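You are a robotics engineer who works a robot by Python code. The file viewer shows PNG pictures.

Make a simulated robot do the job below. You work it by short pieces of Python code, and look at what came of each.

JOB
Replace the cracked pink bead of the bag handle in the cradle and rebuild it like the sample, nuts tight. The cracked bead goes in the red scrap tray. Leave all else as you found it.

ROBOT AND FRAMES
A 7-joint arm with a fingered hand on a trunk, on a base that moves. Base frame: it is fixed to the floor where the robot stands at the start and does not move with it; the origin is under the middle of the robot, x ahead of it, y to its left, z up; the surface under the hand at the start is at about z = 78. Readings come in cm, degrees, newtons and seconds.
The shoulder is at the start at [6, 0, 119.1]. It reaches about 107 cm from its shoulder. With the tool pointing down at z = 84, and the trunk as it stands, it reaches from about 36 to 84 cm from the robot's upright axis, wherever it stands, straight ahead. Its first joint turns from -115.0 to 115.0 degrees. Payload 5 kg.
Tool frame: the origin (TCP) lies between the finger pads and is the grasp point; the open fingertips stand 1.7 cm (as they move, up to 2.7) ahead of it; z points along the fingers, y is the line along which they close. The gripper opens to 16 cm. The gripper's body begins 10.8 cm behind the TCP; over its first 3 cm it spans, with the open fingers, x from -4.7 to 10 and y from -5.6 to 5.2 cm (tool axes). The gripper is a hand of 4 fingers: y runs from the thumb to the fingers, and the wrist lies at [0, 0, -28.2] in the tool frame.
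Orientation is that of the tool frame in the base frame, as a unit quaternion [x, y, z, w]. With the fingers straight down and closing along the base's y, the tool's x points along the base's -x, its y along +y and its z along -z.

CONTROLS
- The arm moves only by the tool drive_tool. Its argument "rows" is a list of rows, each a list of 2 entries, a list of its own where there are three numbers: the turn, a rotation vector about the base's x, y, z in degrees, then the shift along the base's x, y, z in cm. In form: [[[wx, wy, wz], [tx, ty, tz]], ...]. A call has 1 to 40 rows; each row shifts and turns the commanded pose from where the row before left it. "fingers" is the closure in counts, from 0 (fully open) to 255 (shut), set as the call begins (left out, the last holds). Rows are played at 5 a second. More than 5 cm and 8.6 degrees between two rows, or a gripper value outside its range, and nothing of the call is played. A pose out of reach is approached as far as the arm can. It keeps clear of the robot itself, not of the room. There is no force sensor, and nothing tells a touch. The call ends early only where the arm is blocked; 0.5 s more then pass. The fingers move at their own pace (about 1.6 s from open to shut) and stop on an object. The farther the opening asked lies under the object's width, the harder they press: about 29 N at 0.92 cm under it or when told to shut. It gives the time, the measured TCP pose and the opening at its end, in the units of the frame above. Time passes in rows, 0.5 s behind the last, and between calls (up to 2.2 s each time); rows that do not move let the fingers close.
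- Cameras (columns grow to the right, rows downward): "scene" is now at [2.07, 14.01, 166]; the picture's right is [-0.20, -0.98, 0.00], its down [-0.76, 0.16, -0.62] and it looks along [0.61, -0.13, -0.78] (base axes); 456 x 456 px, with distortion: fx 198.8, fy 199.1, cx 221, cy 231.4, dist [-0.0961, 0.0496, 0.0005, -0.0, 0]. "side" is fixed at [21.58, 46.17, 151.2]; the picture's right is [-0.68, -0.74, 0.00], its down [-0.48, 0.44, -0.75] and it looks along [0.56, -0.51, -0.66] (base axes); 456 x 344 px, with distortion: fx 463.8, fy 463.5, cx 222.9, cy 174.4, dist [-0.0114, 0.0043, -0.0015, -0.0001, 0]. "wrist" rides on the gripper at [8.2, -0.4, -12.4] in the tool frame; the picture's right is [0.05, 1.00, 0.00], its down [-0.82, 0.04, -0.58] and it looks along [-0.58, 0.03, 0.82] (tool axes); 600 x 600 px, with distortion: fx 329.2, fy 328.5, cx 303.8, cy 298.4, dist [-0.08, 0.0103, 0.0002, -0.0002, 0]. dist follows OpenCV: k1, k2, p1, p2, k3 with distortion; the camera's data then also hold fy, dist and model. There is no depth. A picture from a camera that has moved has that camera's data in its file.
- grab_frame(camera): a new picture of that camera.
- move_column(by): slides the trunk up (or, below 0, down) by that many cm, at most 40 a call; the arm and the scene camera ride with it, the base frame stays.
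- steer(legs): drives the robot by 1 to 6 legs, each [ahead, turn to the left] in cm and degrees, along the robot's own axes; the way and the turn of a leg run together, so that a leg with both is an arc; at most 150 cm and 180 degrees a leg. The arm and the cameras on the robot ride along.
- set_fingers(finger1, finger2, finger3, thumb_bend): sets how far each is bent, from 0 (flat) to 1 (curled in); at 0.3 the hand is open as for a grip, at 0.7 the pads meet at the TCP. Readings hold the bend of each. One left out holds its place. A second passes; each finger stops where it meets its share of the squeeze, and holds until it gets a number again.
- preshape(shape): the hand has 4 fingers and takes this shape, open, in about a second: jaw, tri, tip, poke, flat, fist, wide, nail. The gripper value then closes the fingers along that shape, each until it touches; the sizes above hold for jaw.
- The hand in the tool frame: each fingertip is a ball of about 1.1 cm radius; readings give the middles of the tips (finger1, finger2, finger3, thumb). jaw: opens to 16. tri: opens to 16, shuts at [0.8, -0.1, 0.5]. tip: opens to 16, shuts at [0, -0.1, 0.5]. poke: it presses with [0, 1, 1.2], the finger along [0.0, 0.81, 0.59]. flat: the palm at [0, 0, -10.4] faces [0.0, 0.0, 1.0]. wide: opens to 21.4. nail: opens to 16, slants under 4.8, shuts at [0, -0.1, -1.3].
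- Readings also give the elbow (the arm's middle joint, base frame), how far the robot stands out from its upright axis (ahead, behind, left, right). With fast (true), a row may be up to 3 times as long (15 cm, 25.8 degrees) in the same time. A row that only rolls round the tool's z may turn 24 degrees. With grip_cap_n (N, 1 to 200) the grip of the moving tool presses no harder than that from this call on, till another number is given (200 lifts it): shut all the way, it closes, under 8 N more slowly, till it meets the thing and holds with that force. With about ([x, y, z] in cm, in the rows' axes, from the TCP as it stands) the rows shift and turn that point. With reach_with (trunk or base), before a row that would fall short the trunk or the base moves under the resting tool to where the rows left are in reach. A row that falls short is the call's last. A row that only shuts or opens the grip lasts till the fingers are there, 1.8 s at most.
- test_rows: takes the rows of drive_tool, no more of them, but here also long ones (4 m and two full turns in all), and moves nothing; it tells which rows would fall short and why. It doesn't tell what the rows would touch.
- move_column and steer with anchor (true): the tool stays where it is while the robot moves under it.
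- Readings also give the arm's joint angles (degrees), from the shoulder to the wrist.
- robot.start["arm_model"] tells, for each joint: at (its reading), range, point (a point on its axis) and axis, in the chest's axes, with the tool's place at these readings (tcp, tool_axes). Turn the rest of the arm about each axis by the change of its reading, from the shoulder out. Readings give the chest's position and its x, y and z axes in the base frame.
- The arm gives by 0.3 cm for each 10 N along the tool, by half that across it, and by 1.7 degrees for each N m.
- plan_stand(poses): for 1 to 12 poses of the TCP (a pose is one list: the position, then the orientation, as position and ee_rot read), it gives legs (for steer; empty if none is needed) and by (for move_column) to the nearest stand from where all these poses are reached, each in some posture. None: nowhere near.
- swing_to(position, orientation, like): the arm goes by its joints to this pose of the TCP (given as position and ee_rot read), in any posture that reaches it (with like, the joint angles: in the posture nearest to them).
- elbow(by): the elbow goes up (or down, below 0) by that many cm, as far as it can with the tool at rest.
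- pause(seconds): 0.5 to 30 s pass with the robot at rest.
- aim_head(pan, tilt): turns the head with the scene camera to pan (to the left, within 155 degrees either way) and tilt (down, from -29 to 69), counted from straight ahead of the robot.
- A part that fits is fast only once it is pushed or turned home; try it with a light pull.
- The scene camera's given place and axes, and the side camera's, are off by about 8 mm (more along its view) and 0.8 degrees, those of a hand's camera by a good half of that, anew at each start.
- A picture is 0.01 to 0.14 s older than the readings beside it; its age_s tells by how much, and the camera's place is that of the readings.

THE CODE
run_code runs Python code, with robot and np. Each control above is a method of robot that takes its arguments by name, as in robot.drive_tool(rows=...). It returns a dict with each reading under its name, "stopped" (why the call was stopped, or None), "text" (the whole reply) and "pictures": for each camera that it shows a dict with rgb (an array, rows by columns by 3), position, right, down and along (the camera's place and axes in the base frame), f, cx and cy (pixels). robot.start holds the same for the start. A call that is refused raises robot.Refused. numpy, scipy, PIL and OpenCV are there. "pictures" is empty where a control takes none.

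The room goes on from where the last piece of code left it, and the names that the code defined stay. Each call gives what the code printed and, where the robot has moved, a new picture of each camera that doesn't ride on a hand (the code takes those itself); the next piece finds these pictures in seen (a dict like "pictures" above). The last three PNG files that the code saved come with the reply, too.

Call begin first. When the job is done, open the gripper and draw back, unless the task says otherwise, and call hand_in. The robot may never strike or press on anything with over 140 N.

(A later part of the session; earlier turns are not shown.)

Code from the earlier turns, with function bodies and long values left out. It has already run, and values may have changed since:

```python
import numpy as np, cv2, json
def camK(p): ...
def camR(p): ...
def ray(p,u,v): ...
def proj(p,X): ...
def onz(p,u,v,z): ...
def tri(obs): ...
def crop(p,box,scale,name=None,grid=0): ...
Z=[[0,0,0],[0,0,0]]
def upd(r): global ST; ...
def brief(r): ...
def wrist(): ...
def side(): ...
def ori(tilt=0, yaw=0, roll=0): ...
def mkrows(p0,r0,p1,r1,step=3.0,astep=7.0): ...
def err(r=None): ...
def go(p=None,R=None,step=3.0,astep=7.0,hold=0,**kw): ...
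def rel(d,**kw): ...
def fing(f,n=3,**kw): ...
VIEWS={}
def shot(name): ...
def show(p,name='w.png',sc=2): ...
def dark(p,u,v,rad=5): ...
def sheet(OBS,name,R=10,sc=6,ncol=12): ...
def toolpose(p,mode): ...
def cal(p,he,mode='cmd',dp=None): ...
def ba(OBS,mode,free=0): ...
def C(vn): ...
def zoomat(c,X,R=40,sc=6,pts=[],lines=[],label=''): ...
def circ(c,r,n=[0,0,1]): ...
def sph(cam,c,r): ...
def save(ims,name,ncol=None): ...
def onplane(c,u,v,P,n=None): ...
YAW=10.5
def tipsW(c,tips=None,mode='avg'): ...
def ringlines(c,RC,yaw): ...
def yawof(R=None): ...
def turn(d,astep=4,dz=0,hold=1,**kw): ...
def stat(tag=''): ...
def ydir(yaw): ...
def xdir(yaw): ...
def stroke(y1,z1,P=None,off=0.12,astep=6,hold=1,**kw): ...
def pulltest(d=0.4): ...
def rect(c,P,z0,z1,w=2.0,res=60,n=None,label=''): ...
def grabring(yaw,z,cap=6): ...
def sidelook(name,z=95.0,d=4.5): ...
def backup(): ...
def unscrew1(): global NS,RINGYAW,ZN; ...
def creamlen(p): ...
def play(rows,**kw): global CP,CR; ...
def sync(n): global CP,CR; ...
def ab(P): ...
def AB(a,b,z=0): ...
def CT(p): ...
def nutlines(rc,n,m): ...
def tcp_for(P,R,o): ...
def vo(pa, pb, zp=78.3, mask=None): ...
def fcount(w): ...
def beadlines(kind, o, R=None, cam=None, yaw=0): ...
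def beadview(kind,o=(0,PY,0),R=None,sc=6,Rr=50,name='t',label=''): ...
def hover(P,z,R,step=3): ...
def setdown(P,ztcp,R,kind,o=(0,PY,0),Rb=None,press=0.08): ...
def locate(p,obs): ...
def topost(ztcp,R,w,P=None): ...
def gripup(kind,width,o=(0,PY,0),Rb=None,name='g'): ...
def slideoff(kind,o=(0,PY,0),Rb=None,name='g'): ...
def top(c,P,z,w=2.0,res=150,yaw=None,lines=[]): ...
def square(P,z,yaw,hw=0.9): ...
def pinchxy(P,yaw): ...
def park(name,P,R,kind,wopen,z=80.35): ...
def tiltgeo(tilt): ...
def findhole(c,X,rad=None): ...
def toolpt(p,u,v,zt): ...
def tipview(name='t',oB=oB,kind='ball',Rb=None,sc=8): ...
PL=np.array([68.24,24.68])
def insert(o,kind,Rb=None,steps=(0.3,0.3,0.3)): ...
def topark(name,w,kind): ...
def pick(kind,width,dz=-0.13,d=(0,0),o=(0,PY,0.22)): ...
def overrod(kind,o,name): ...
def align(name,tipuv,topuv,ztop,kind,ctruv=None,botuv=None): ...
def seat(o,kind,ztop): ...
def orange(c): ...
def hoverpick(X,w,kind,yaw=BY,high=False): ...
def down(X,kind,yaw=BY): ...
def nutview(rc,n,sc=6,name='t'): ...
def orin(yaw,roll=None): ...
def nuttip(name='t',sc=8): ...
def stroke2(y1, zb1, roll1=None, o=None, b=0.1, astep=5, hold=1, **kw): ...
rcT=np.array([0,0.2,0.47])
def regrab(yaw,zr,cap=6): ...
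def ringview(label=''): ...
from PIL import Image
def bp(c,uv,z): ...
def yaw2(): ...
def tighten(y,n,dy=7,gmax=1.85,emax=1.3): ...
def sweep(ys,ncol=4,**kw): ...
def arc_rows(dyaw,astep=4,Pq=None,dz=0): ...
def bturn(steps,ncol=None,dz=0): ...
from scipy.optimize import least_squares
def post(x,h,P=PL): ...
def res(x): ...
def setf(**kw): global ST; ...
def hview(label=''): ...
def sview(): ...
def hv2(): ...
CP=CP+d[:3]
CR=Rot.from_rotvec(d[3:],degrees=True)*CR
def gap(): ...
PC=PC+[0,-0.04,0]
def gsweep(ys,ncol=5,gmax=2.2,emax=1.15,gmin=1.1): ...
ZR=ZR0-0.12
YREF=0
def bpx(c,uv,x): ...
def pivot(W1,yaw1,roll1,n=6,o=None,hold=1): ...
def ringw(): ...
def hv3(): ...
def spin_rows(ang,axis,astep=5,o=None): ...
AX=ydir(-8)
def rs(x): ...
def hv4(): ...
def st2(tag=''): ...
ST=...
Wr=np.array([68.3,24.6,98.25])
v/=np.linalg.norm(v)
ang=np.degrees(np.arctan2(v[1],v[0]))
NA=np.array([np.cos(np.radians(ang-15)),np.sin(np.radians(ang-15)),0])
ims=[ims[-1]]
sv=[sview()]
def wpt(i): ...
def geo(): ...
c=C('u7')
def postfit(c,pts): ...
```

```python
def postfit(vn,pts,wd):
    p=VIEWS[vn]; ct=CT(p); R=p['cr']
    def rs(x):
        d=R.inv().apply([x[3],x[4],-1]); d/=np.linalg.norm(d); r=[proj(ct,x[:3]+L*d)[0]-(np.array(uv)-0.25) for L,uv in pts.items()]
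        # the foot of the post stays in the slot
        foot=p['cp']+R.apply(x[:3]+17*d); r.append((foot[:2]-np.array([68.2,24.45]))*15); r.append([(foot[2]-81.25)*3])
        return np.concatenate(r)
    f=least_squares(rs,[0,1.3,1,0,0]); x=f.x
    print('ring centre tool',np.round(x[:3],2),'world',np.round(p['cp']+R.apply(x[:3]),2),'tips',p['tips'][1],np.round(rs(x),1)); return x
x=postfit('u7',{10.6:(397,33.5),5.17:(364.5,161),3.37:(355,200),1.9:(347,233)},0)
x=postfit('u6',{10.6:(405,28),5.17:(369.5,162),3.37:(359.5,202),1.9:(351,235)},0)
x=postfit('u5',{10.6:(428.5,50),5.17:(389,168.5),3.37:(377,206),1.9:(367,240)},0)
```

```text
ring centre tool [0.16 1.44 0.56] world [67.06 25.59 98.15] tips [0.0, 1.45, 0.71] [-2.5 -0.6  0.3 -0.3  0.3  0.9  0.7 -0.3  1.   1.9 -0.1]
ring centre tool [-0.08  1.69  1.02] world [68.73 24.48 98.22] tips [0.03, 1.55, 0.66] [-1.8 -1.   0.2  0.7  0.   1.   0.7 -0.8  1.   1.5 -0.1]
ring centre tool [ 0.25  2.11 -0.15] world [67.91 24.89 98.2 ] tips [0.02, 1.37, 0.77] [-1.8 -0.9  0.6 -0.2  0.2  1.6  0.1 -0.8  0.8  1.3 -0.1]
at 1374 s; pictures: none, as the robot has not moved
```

```python
rel(np.array([68.1,24.6,98.25])-wpt(1),step=0.2,hold=0)
ST=robot.set_fingers(finger1=0.575); st2(); geo()
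oR=np.array(ST['fingertips'][1]); oR[0]=0
print(robot.test_rows(rows=spin_rows(36,[0,0,1]))['text'])
ims=[hv4()]
for a in (18,18):
    play(spin_rows(a,[0,0,1],astep=2.6)+[Z]); st2(); geo(); ims.append(hv4())
    if np.abs(err()[1]).max()>1.2: break
save(ims,'a.png'); save([sview()],'b.png'); print(ST['elbow'],ST['joint angles'])
```

```text
[-0.13  0.15  0.1 ] [-0.06 -0.22  0.24] [3.05, 3.68, 0.51] [0.0, 1.45, 0.71] [0.57, 0.67, 0.03, 0.57]
ball [68.1  24.6  98.25] f1 [68.31 26.61 95.04] horiz 2.02 dir 84 below 3.20
every row is in reach
fingertips at the last pose, as now bent (base frame): [[67.2, 26.5, 95.1], [68.1, 24.8, 98.3], [67.3, 36.0, 99.8], [67.7, 19.6, 99.2]]
 [-0.    0.16  0.14] [-0.02 -0.32 -0.22] [3.05, 3.68, 0.51] [0.0, 1.45, 0.71] [0.57, 0.68, 0.02, 0.57]
ball [68.09 24.6  98.25] f1 [67.67 26.57 95.04] horiz 2.02 dir 102 below 3.20
 [-0.13 -0.    0.08] [ 0.23 -0.37 -0.13] [3.05, 3.68, 0.51] [-0.03, 1.55, 0.59] [0.57, 0.68, 0.02, 0.57]
ball [67.99 24.71 98.29] f1 [67.09 26.34 95.04] horiz 1.87 dir 119 below 3.25
[15.71, 33.45, 136.28] [-78.5, 59.6, -46.5, 122.2, -146.9, 45.2, 90.6]
at 1380 s; pictures: scene, side, a.png, b.png
```

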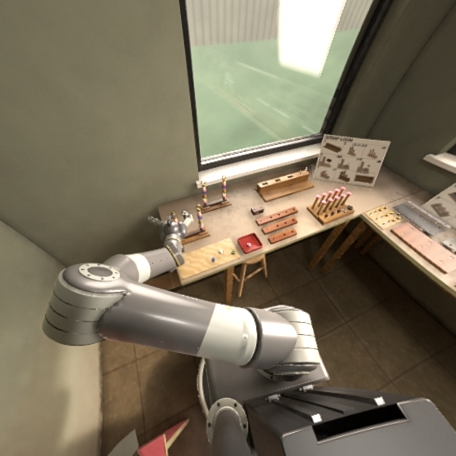

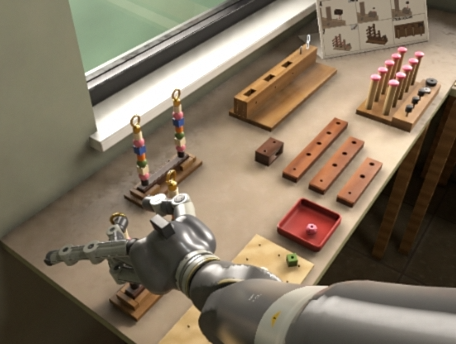

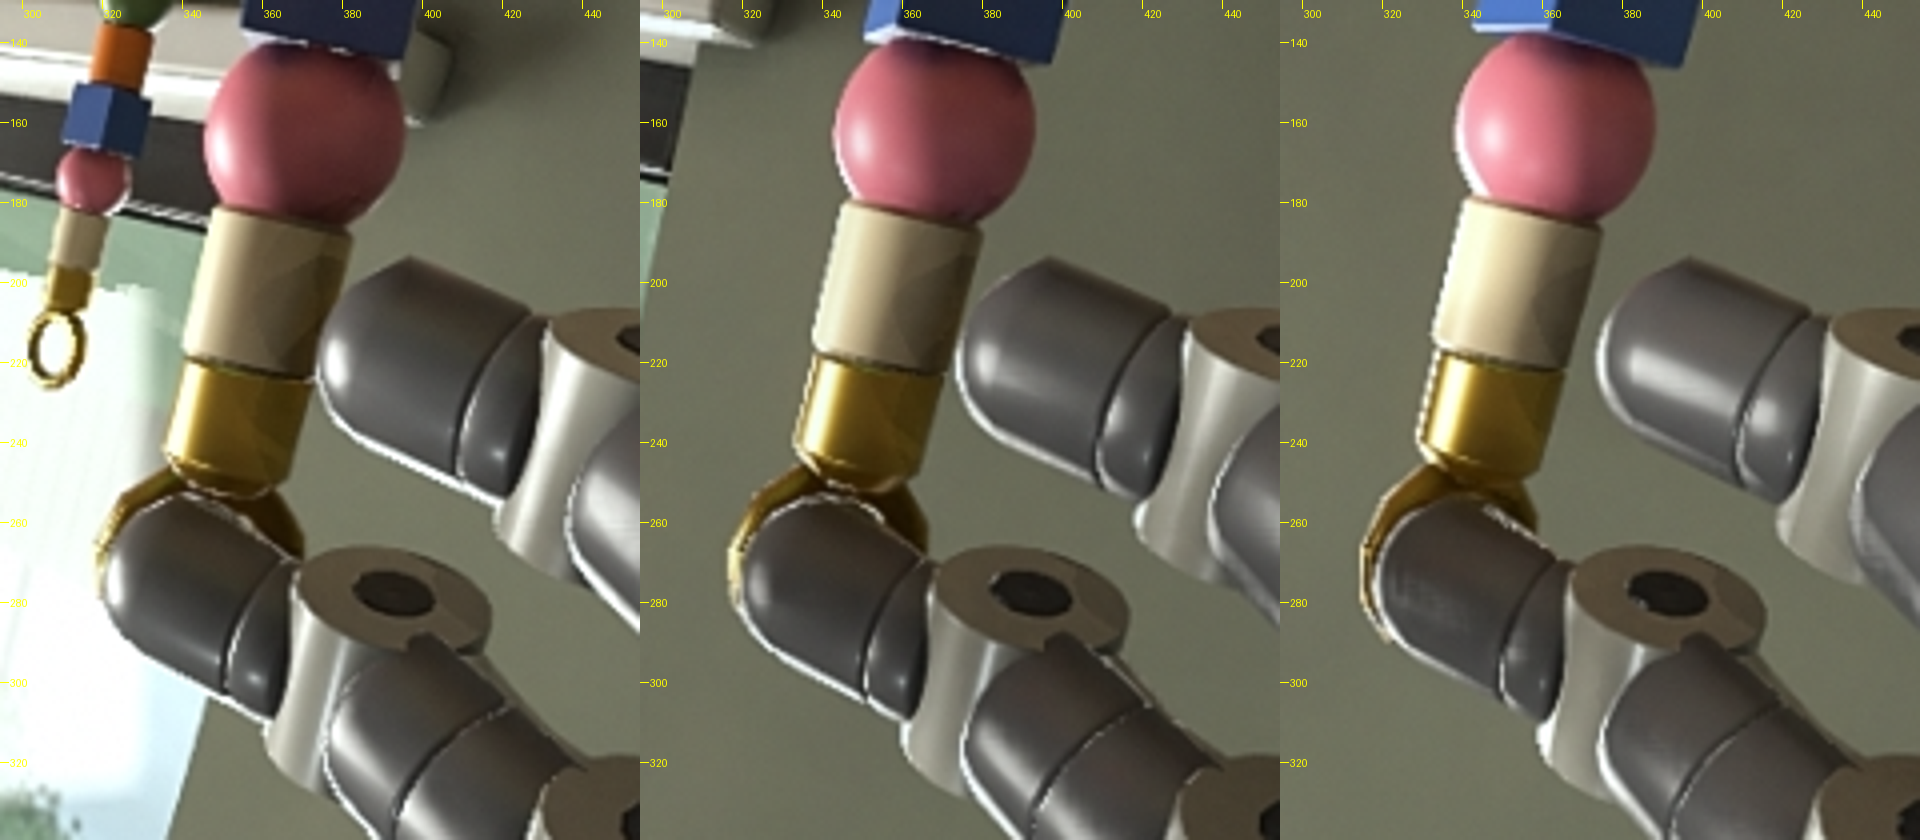

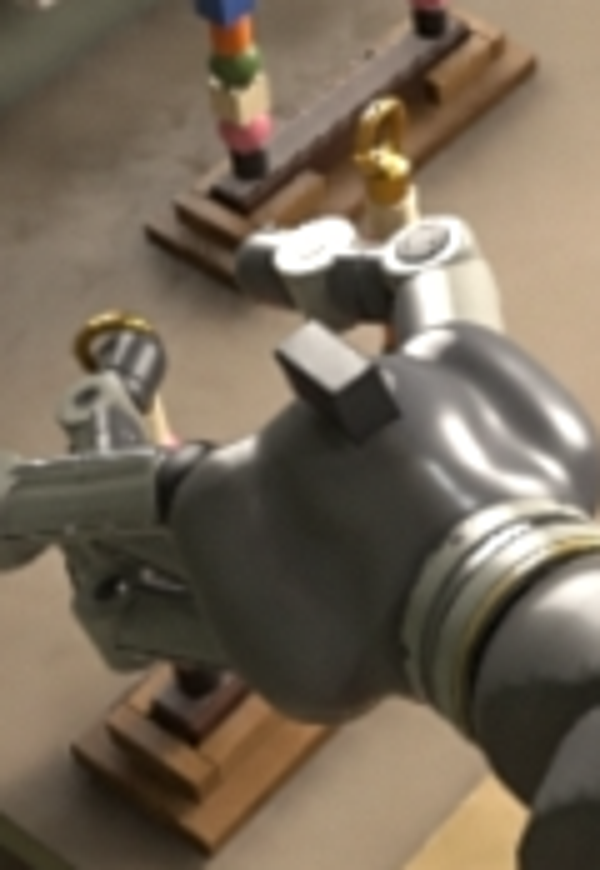

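```python
shot('u8'); Image.fromarray(VIEWS['u8']['rgb']).resize((1200,1200),Image.BICUBIC).save('a.png')
Image.fromarray(np.array(crop(VIEWS['u8'],(295,210,395,320),10,grid=10))).save('b.png')
s=robot.grab_frame(camera='side')['pictures']['side']
Image.fromarray(s['rgb'][200:250,95:145]).resize((900,900),Image.BICUBIC).save('c.png')
c=C('u8'); print(c['position'],ST['position'],CP)
```

```text
[52.62 22.46 94.6 ] [67.24, 23.22, 98.77] [67.37 23.22 98.69]
at 1380 s; pictures: a.png, b.png, c.png
```

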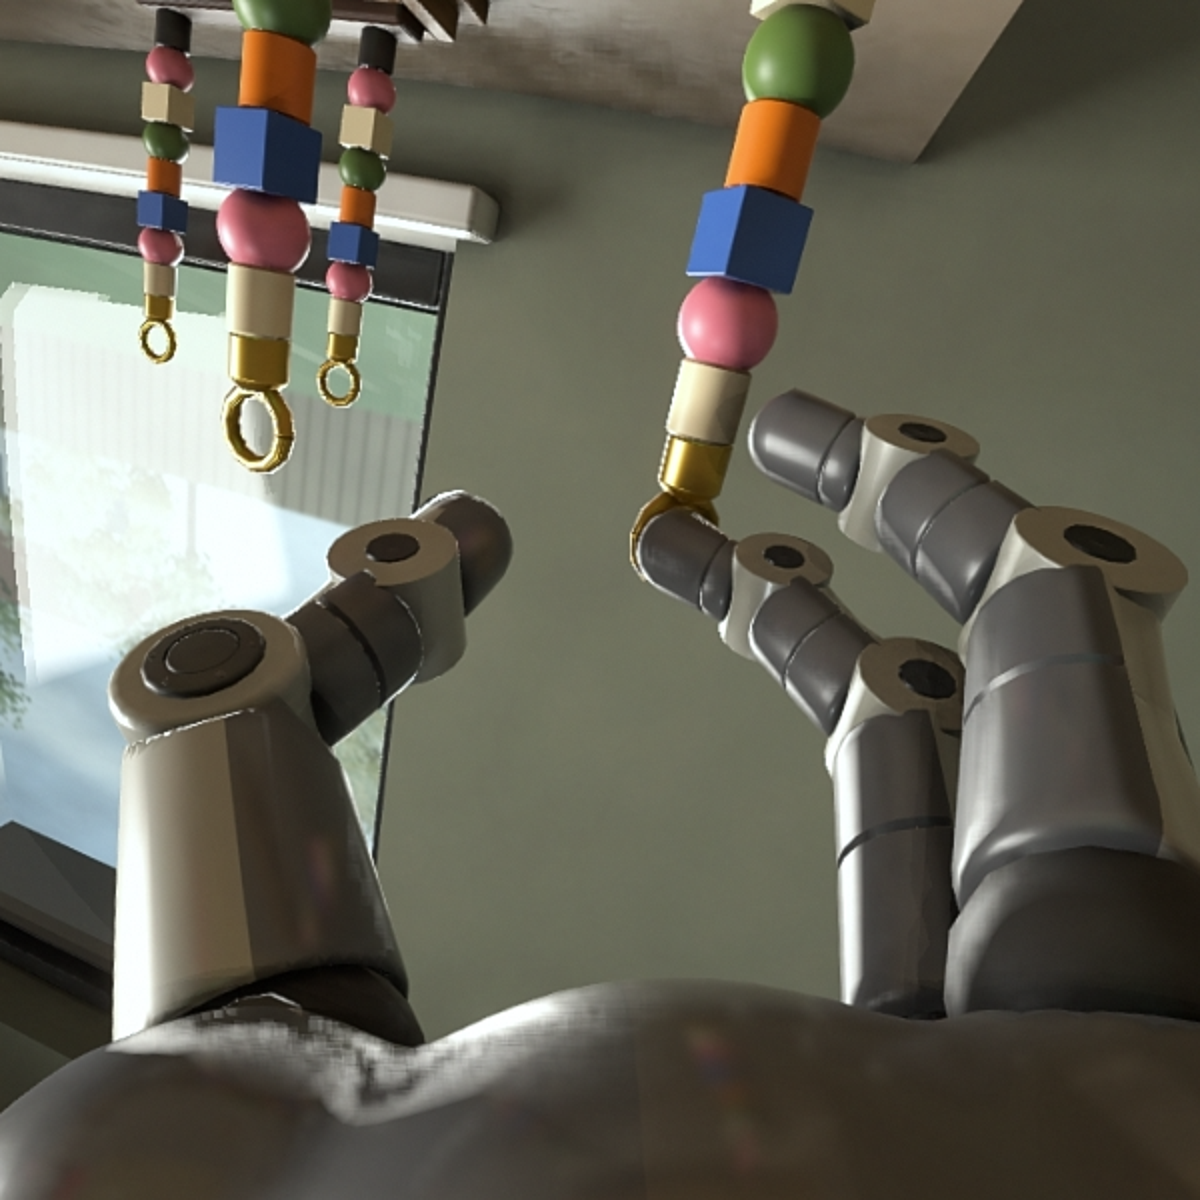

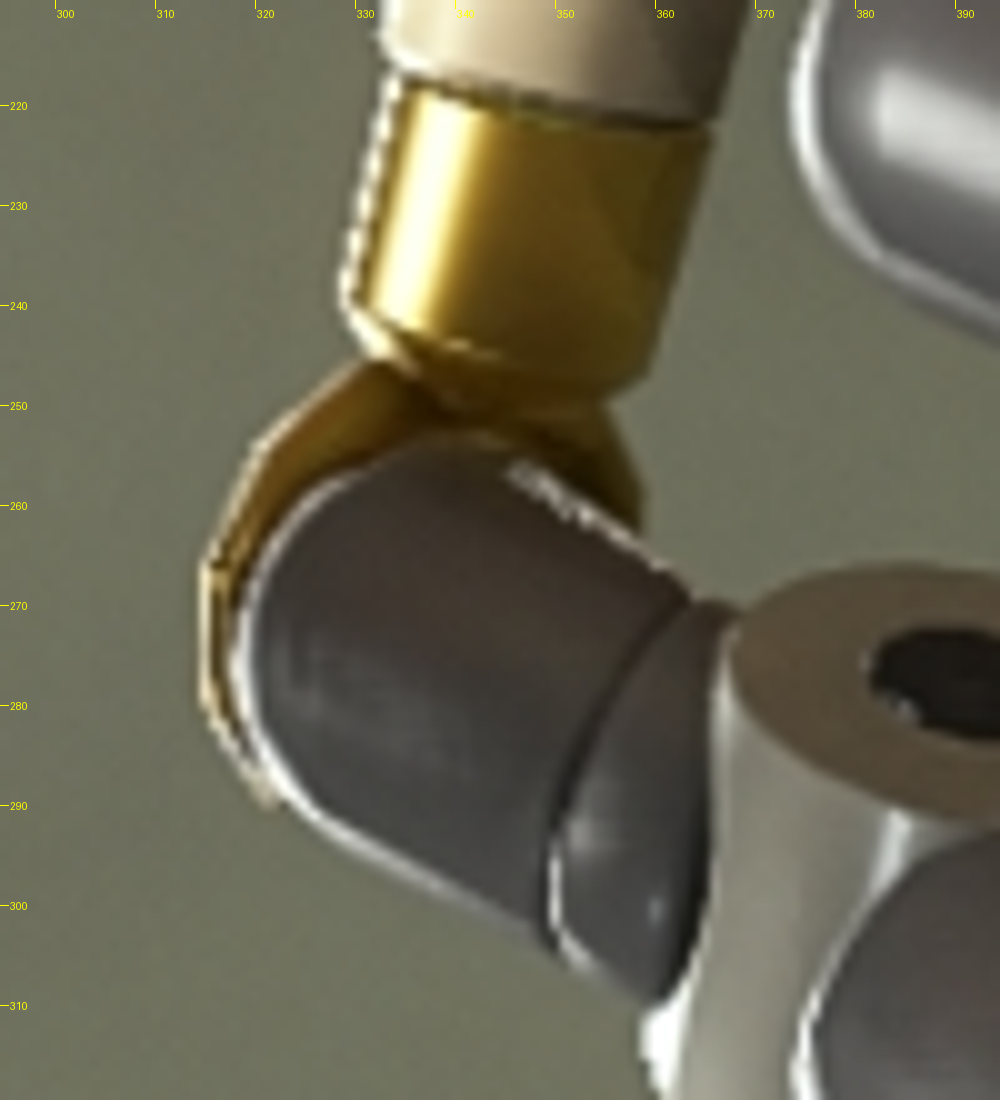

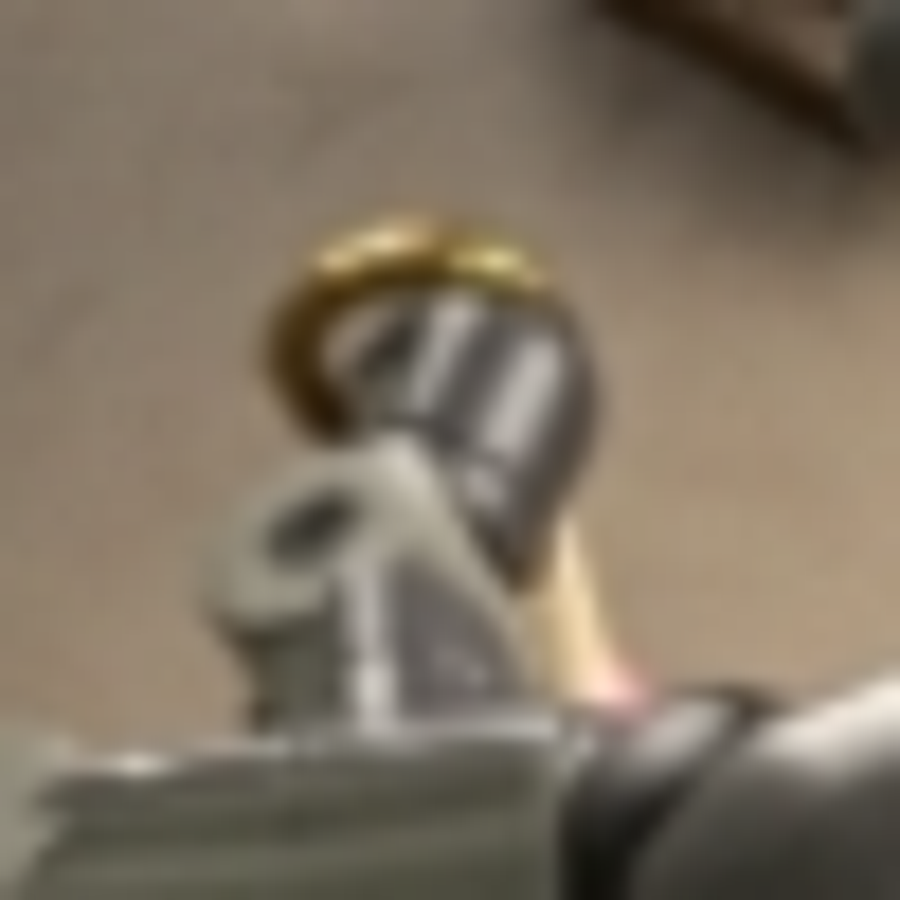

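```python
print(CP,CR.as_quat() if hasattr(CR,'as_quat') else CR)
print({k:v for k,v in ST.items() if k not in('pictures','text')})
```

```text
[67.37 23.22 98.69] [-0.04  0.8  -0.08  0.6 ]
{'stopped': None, 't': 1380.5, 'position': [67.24, 23.22, 98.77], 'ee_rot': [-0.037, 0.797, -0.075, 0.598], 'gripper_width': 6.58, 'shape': 'fingers', 'bend': [0.57, 0.68, 0.02, 0.57], 'fingertips': [[3.05, 3.68, 0.51], [-0.03, 1.55, 0.59], [-2.98, 12.29, -1.3], [-0.05, -3.82, 0.4]], 'joint angles': [-78.5, 59.6, -46.5, 122.2, -146.9, 45.2, 90.6], 'elbow': [15.71, 33.45, 136.28], "joints allow a turn about the tool's z of": [130.0, -310.0], 'trunk travel left (down, up)': [-80.0, 19.0], 'robot x, y, heading': [0.13, -0.42, 0.1], 'stands out': [69.7, 30.2, 41.7, 34.5], 'chest position': [-0.01, -0.17, 119.25], 'chest axes': [[1.0, 0.0001, 0.0002], [-0.0001, 1.0, 0.0001], [-0.0002, -0.0001, 1.0]], 'head pan, tilt': [-11.6, 51.3]}
at 1380 s; pictures: none, as the robot has not moved
```

```python
a=hv4(); b=sview()
save([a,b],'a.png',2)
Image.fromarray(VIEWS['t']['rgb'] if isinstance(VIEWS['t'],dict) else VIEWS['t'].rgb).save('b.png')
geo(); print(CR.apply([0,0,1]),CR.apply([0,1,0]),CR.apply([1,0,0]))
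```

```text
Traceback (most recent call last):
  File "code205", line 3, in <module>
    save([a,b],'a.png',2)
    ~~~~^^^^^^^^^^^^^^^^^
  File "code10", line 28, in save
    Image.fromarray(np.vstack([np.hstack(ims[i:i+ncol]) for i in range(0,len(ims),ncol)])).save(name)
                               ~~~~~~~~~^^^^^^^^^^^^^^^
ValueError: all the input array dimensions except for the concatenation axis must match exactly, but along dimension 0, the array at index 0 has size 840 and the array at index 1 has size 870
at 1380 s; pictures: none, as the robot has not moved
```

```python
def save2(ims,name='a.png'):
    h=max(i.shape[0] for i in ims)
    ims=[np.pad(np.array(i),((0,h-i.shape[0]),(0,0),(0,0))) for i in ims]
    Image.fromarray(np.hstack(ims)).save(name)
save2([a,b])
Image.fromarray(VIEWS['t']['rgb']).save('b.png')
geo(); print(CR.apply([0,0,1]),CR.apply([0,1,0]),CR.apply([1,0,0]))
```

```text
ball [67.99 24.71 98.29] f1 [67.09 26.34 95.04] horiz 1.87 dir 119 below 3.25
[ 0.96 -0.07 -0.28] [ 0.03  0.99 -0.17] [-0.29 -0.15 -0.95]
at 1380 s; pictures: a.png, b.png
```

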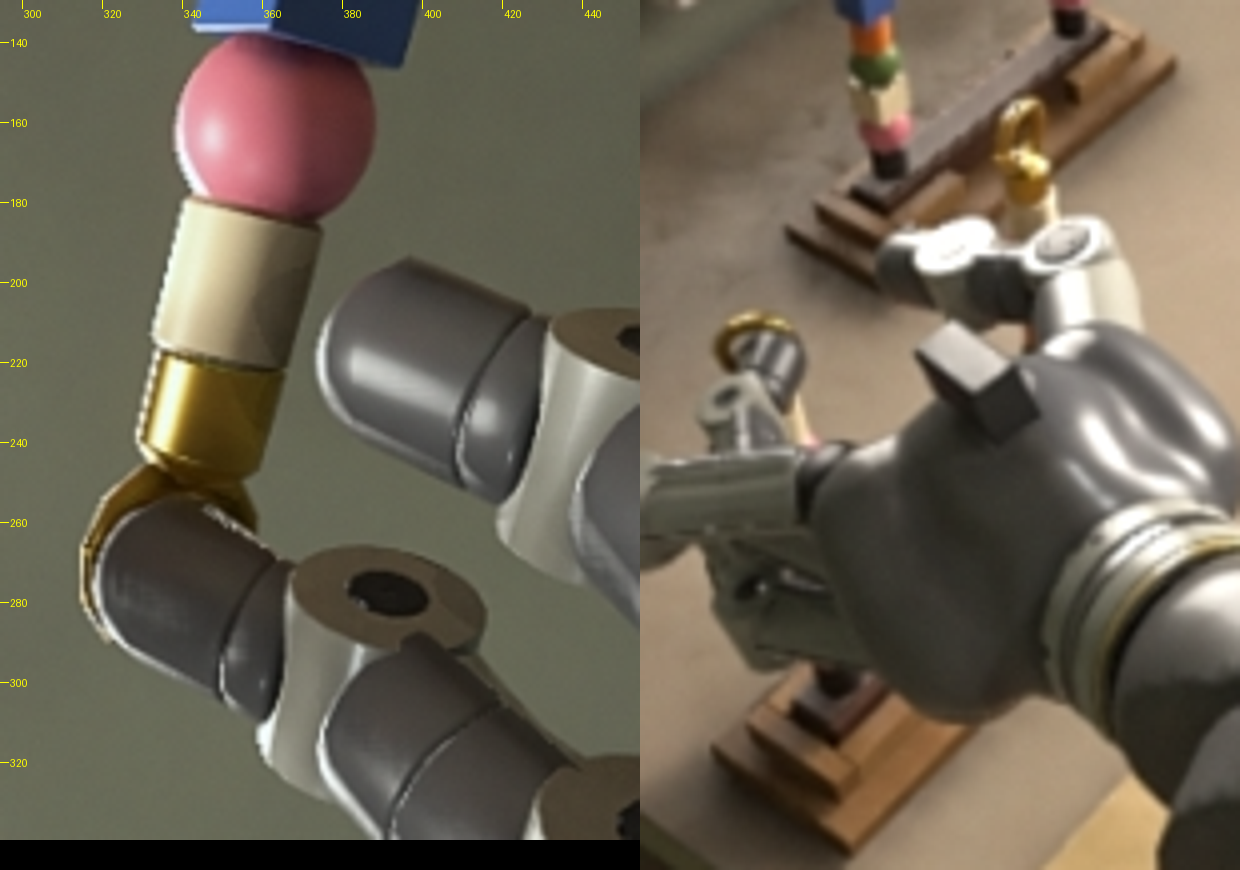

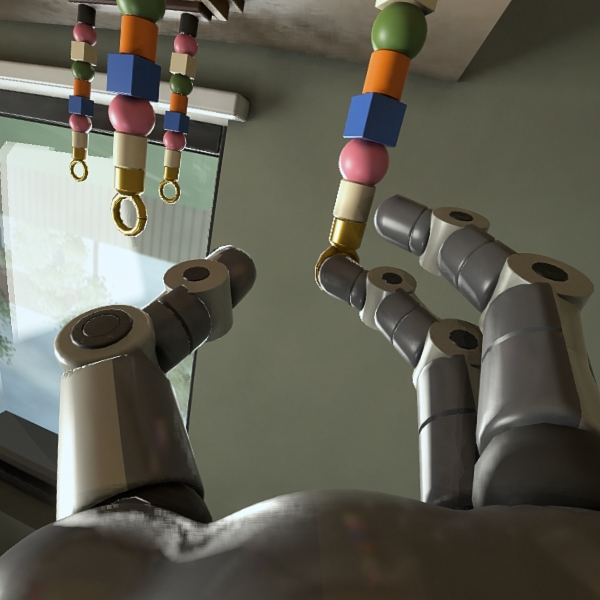

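```python
d=np.array([np.cos(np.radians(160)),np.sin(np.radians(160)),0])
ims=[];ims2=[]
for i in range(3):
    rel(d*0.35,step=0.2,hold=2); st2(); ims.append(hv4()); ims2.append(sview())
save2(ims,'a.png'); save2(ims2,'b.png')
```

```text
[ 0.04  0.02 -0.03] [ 0.23 -0.37 -0.13] [3.05, 3.68, 0.51] [-0.07, 1.43, 0.58] [0.57, 0.68, 0.02, 0.57]
 [-0.07 -0.   -0.03] [ 0.05 -0.22 -0.28] [3.05, 3.68, 0.51] [-0.07, 1.43, 0.58] [0.57, 0.68, 0.02, 0.57]
 [-0.09  0.18  0.12] [-0.11 -0.12 -0.26] [3.05, 3.68, 0.51] [0.0, 1.42, 0.69] [0.57, 0.67, 0.02, 0.57]
at 1383 s; pictures: scene, side, a.png, b.png
```

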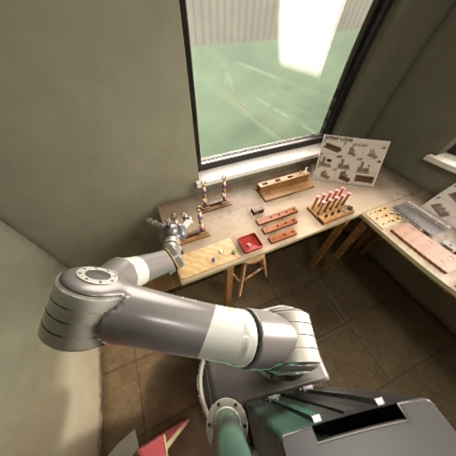

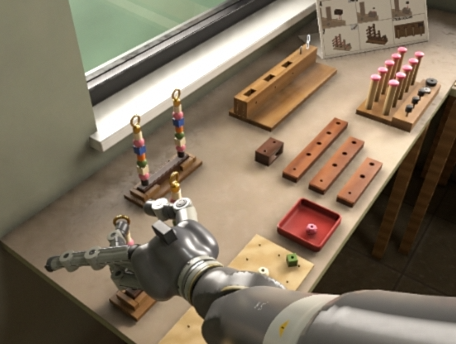

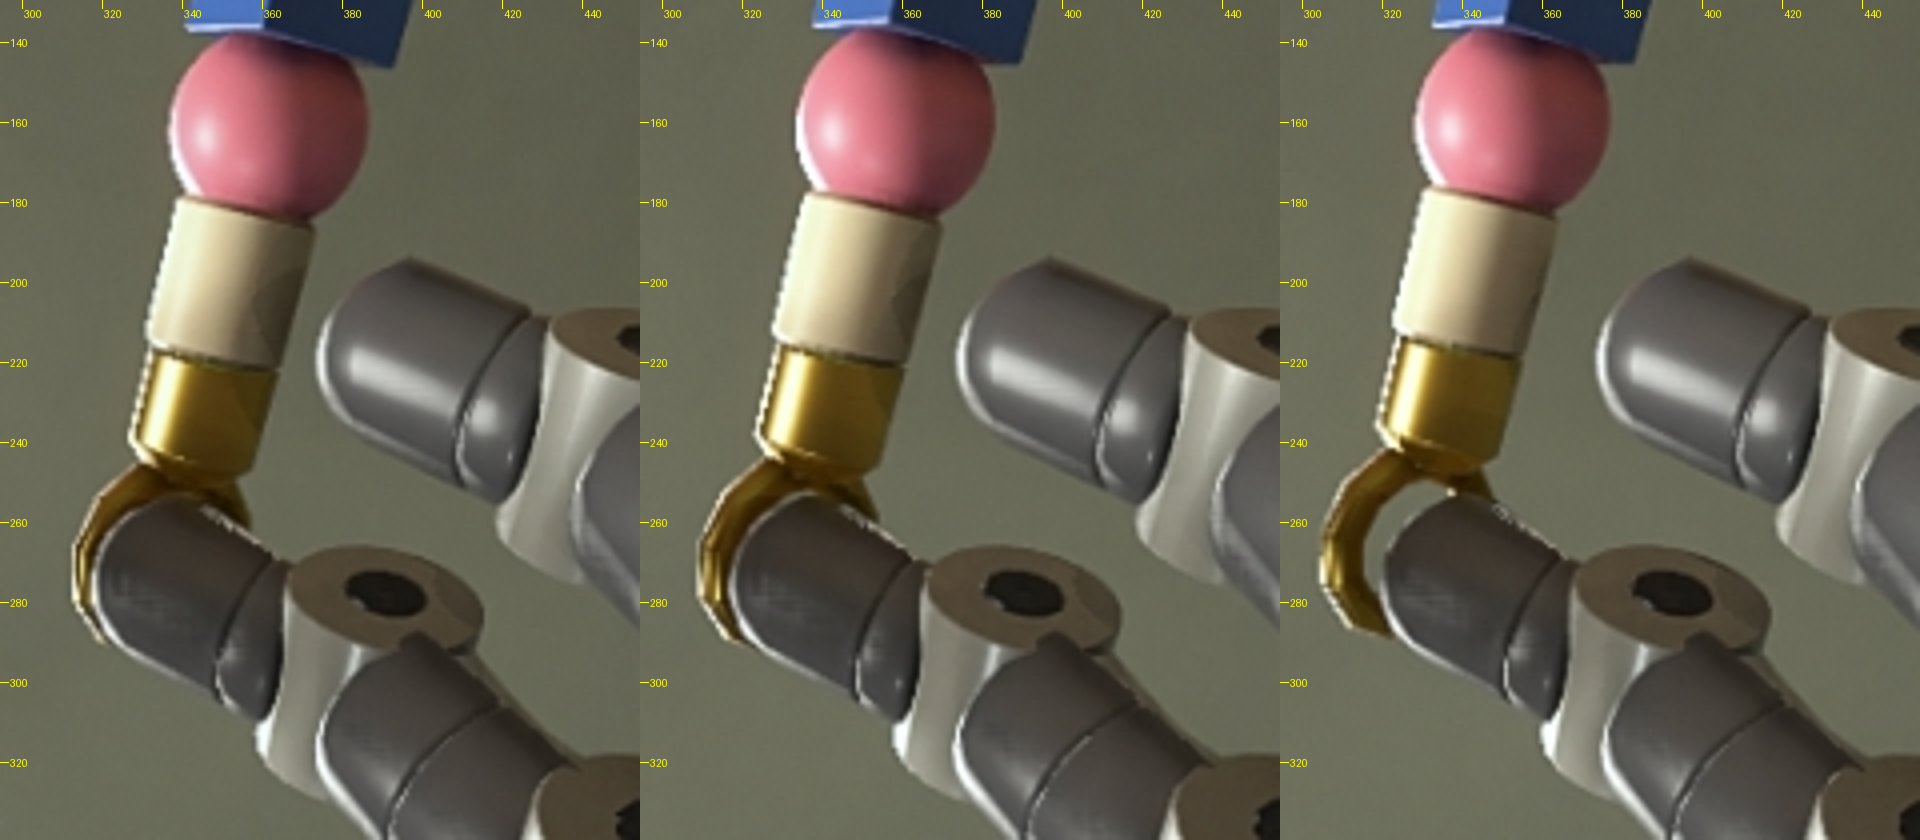

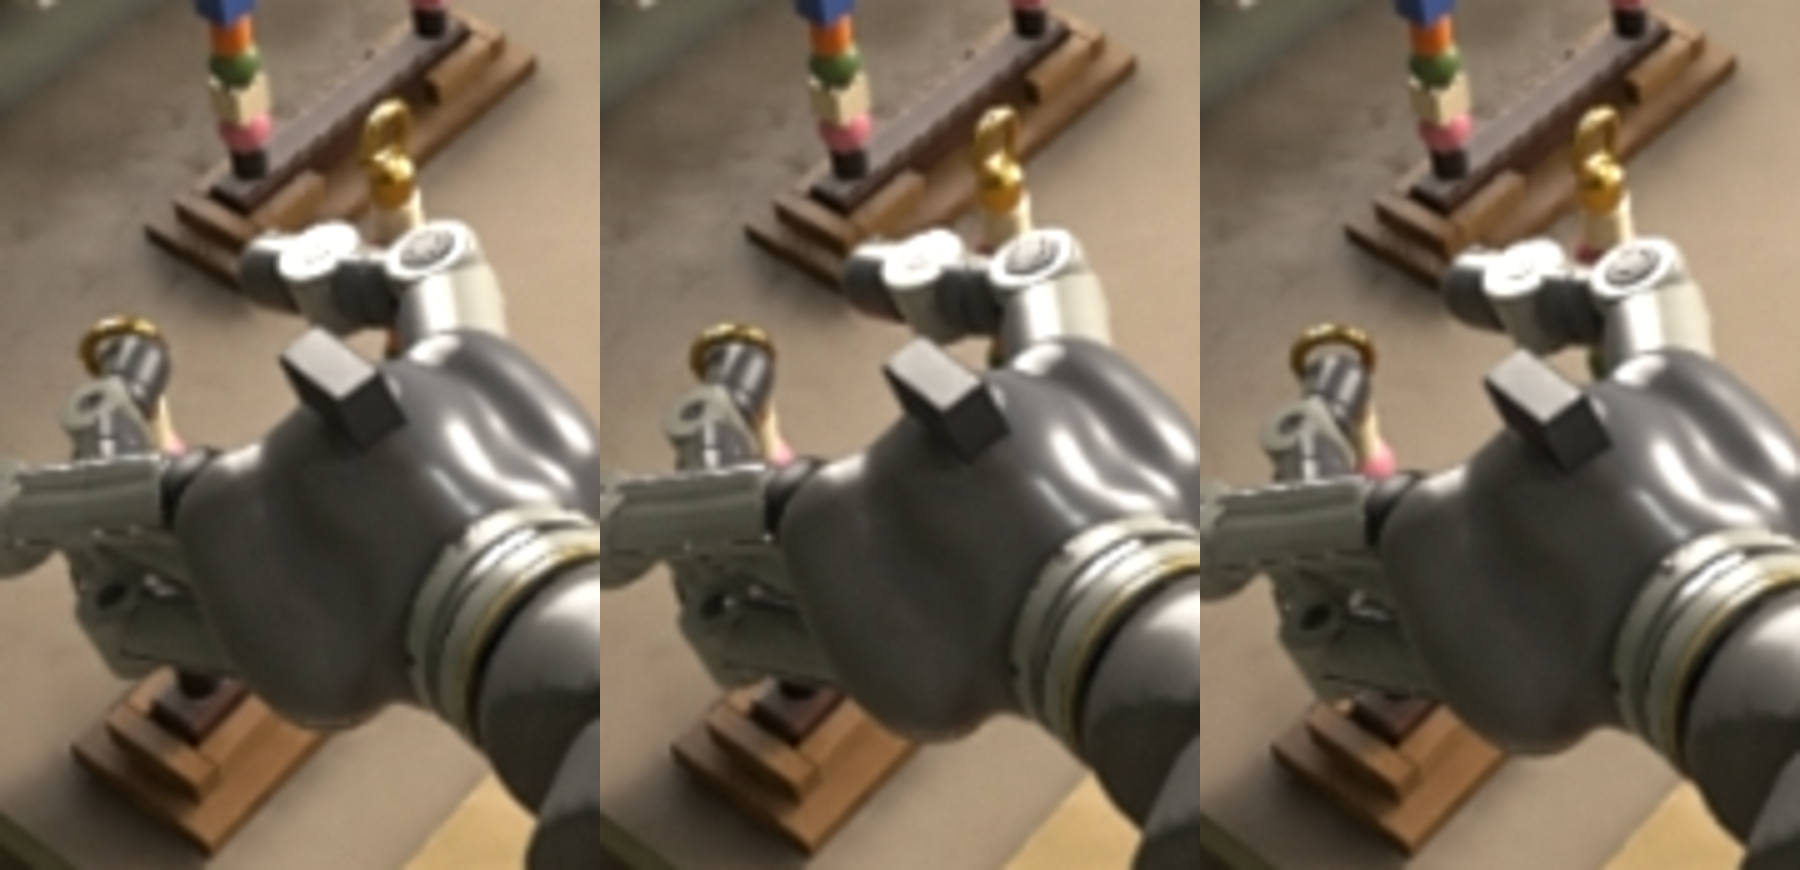

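```python
ims=[];ims2=[]
for s in (0.3,0.4,0.8):
    rel(d*s,step=0.2,hold=2); st2(); ims.append(hv4()); ims2.append(sview())
    if np.linalg.norm(err()[0])>0.4: break
save2(ims,'a.png'); save2(ims2,'b.png')
```

```text
[0.02 0.04 0.06] [-0.05 -0.13 -0.35] [3.05, 3.68, 0.51] [0.0, 1.42, 0.69] [0.57, 0.67, 0.02, 0.57]
 [0.05 0.08 0.06] [-0.05 -0.13 -0.35] [3.05, 3.68, 0.51] [0.0, 1.42, 0.69] [0.57, 0.67, 0.02, 0.57]
 [0.02 0.17 0.06] [-0.02 -0.12 -0.19] [3.05, 3.68, 0.51] [0.0, 1.42, 0.69] [0.57, 0.67, 0.02, 0.57]
at 1387 s; pictures: scene, side, a.png, b.png
```

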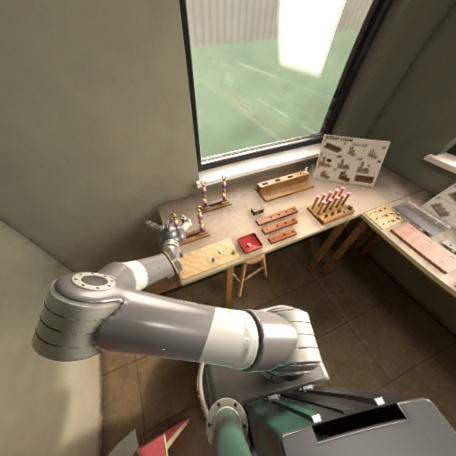

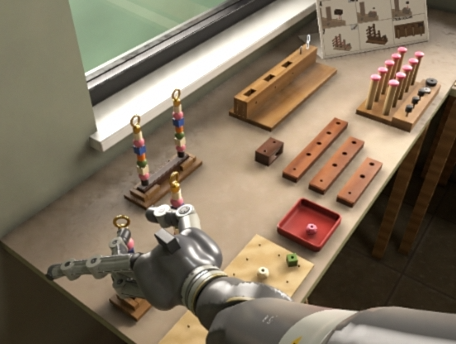

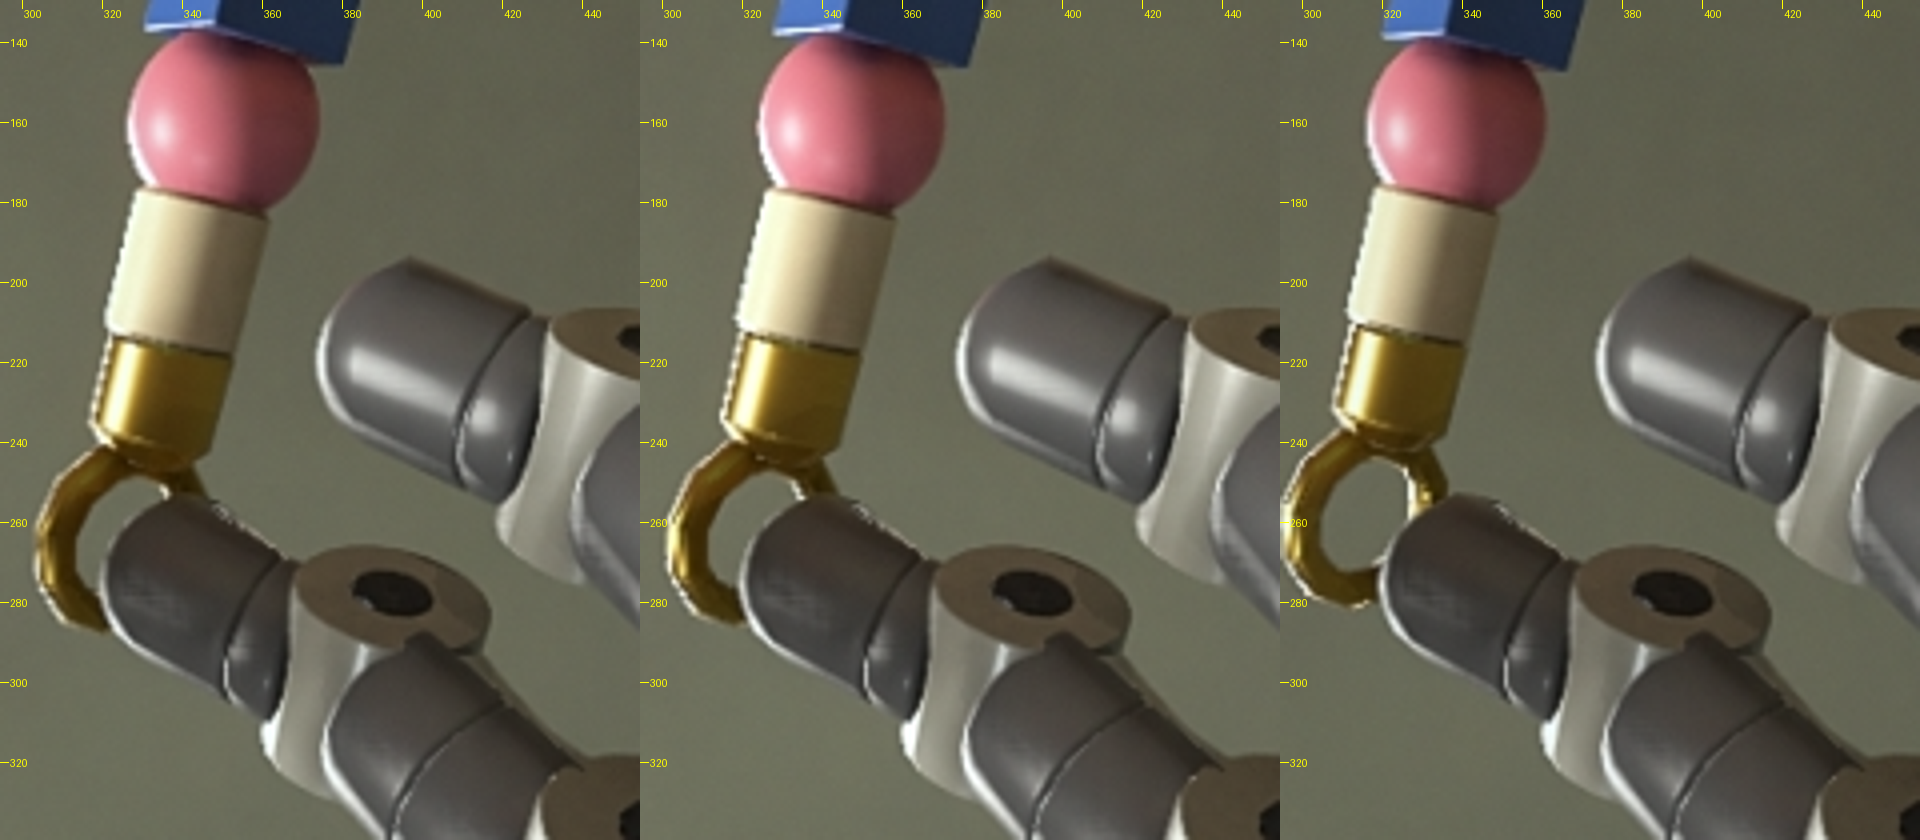

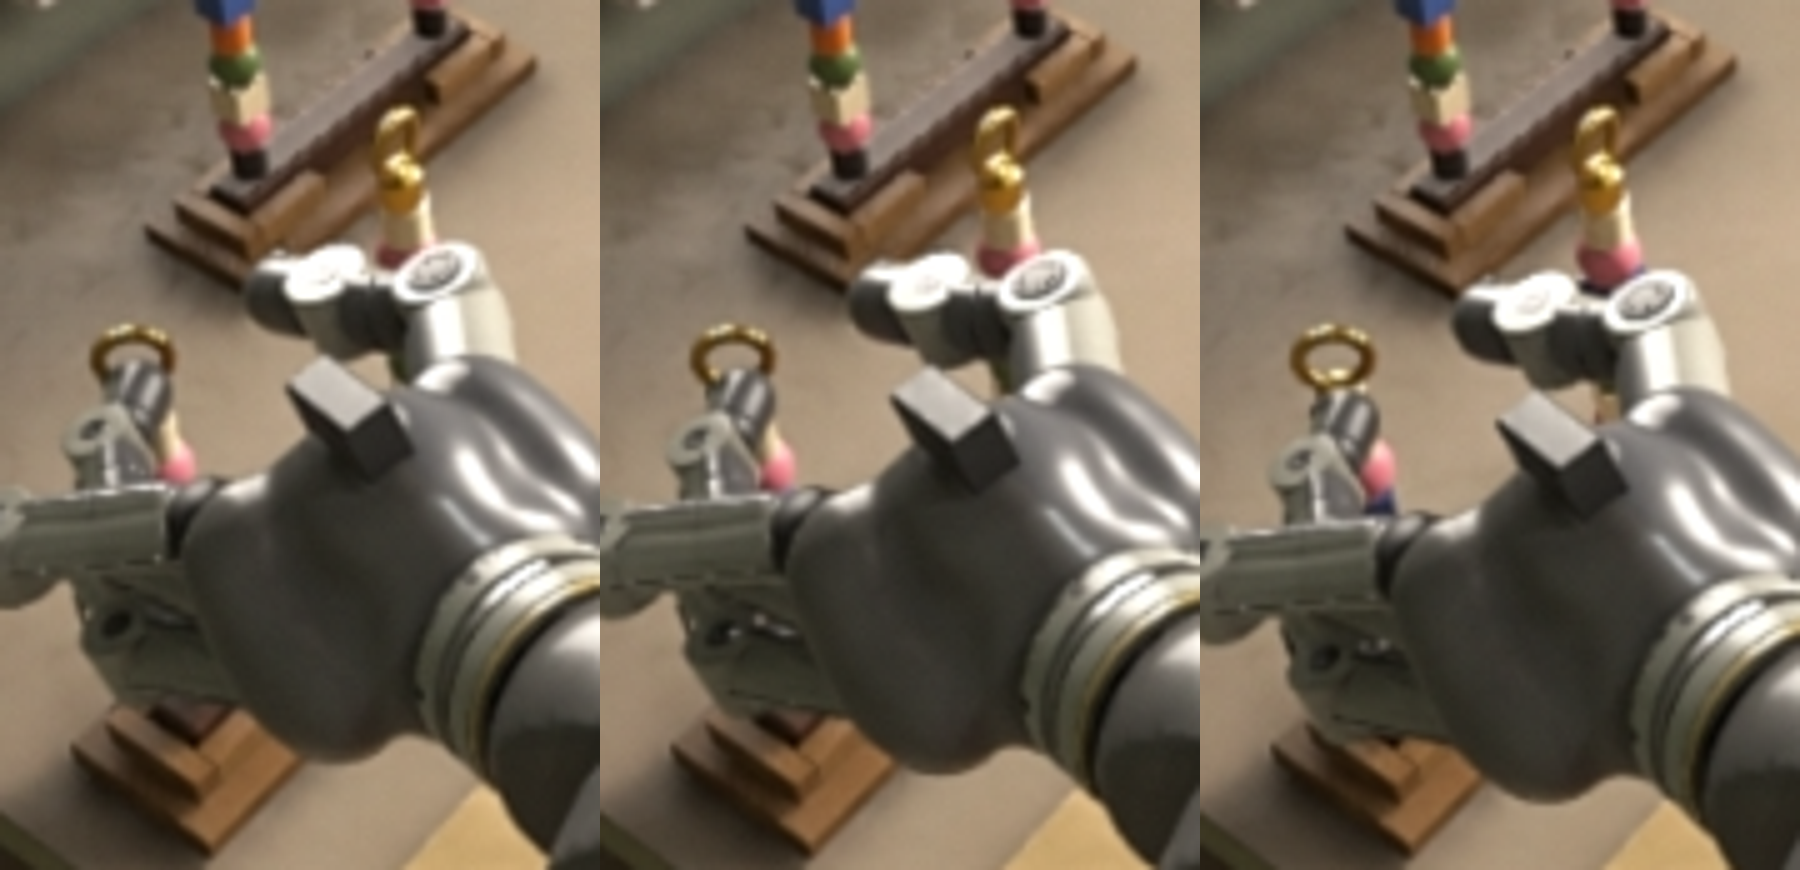

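```python
rel([-3,0.5,0.5],step=1.0)
rel([-1,0,6.5],step=2.0,hold=1); st2()
P=np.array([PL[0],PL[1],0])
print(CP, P-6.3*xdir(YAW)+[0,0,104], YREF, PC, ZR, rcT)
rows=mkrows(CP,CR,P-7*xdir(YAW)+[0,0,107],ori(30,YAW),3,7)
print(robot.test_rows(rows=rows)['text'])
```

```text
[0.07 0.09 0.05] [-0.01 -0.05 -0.2 ] [3.05, 3.68, 0.51] [0.0, 1.42, 0.69] [0.57, 0.67, 0.02, 0.57]
[ 60.97  24.59 105.69] [ 62.05  23.53 104.  ] 0 [68.21 24.39  0.  ] 98.09999999999994 [0.   0.2  0.47]
every row is in reach
fingertips at the last pose, as now bent (base frame): [[58.4, 26.8, 105.0], [61.4, 25.1, 106.4], [61.0, 36.0, 109.6], [62.2, 19.9, 106.7]]
at 1389 s; pictures: scene, side
```

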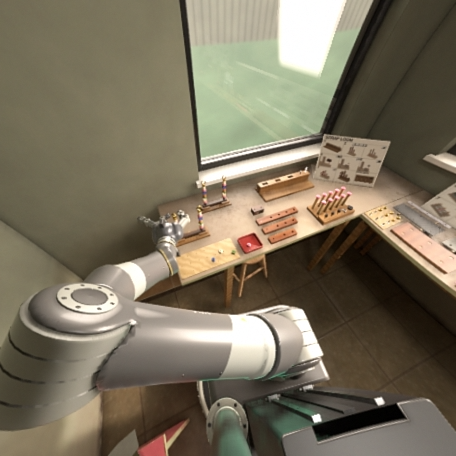

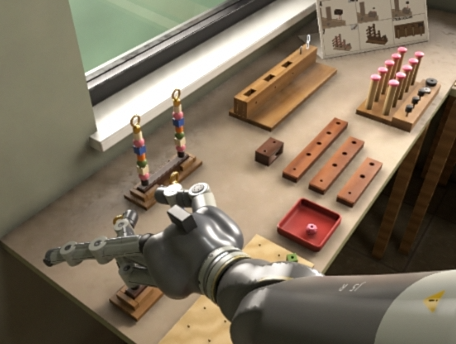

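```python
go(P-7*xdir(YAW)+[0,0,107],ori(30,YAW),hold=1)
ST=robot.preshape(shape='tip'); fing(fcount(3.6),8)
print(ST['shape'],ST['fingertips'],ST['joint angles'],ST['elbow'])
c=sidelook('w1',95.0,5.4); print(ST['joint angles'],ST['elbow'],err())
Image.fromarray(VIEWS['w1']['rgb']).rotate(180).resize((1200,1200),Image.BICUBIC).save('a.png')
```

```text
tip [[3.0, 12.47, -1.46], [-0.03, 2.82, 0.76], [-3.04, 12.24, -1.22], [-0.06, -3.01, 0.37]] [-74.6, 26.8, -57.1, 115.9, -133.9, -26.6, 79.6] [14.22, 17.81, 152.89]
[2.0, 41.9, 34.8, 129.5, -163.4, 59.5, 40.8] [34.53, 0.91, 145.99] (array([-0.01,  0.07,  0.14]), array([-0.39,  0.08, -0.09]))
at 1401 s; pictures: scene, side, a.png
```

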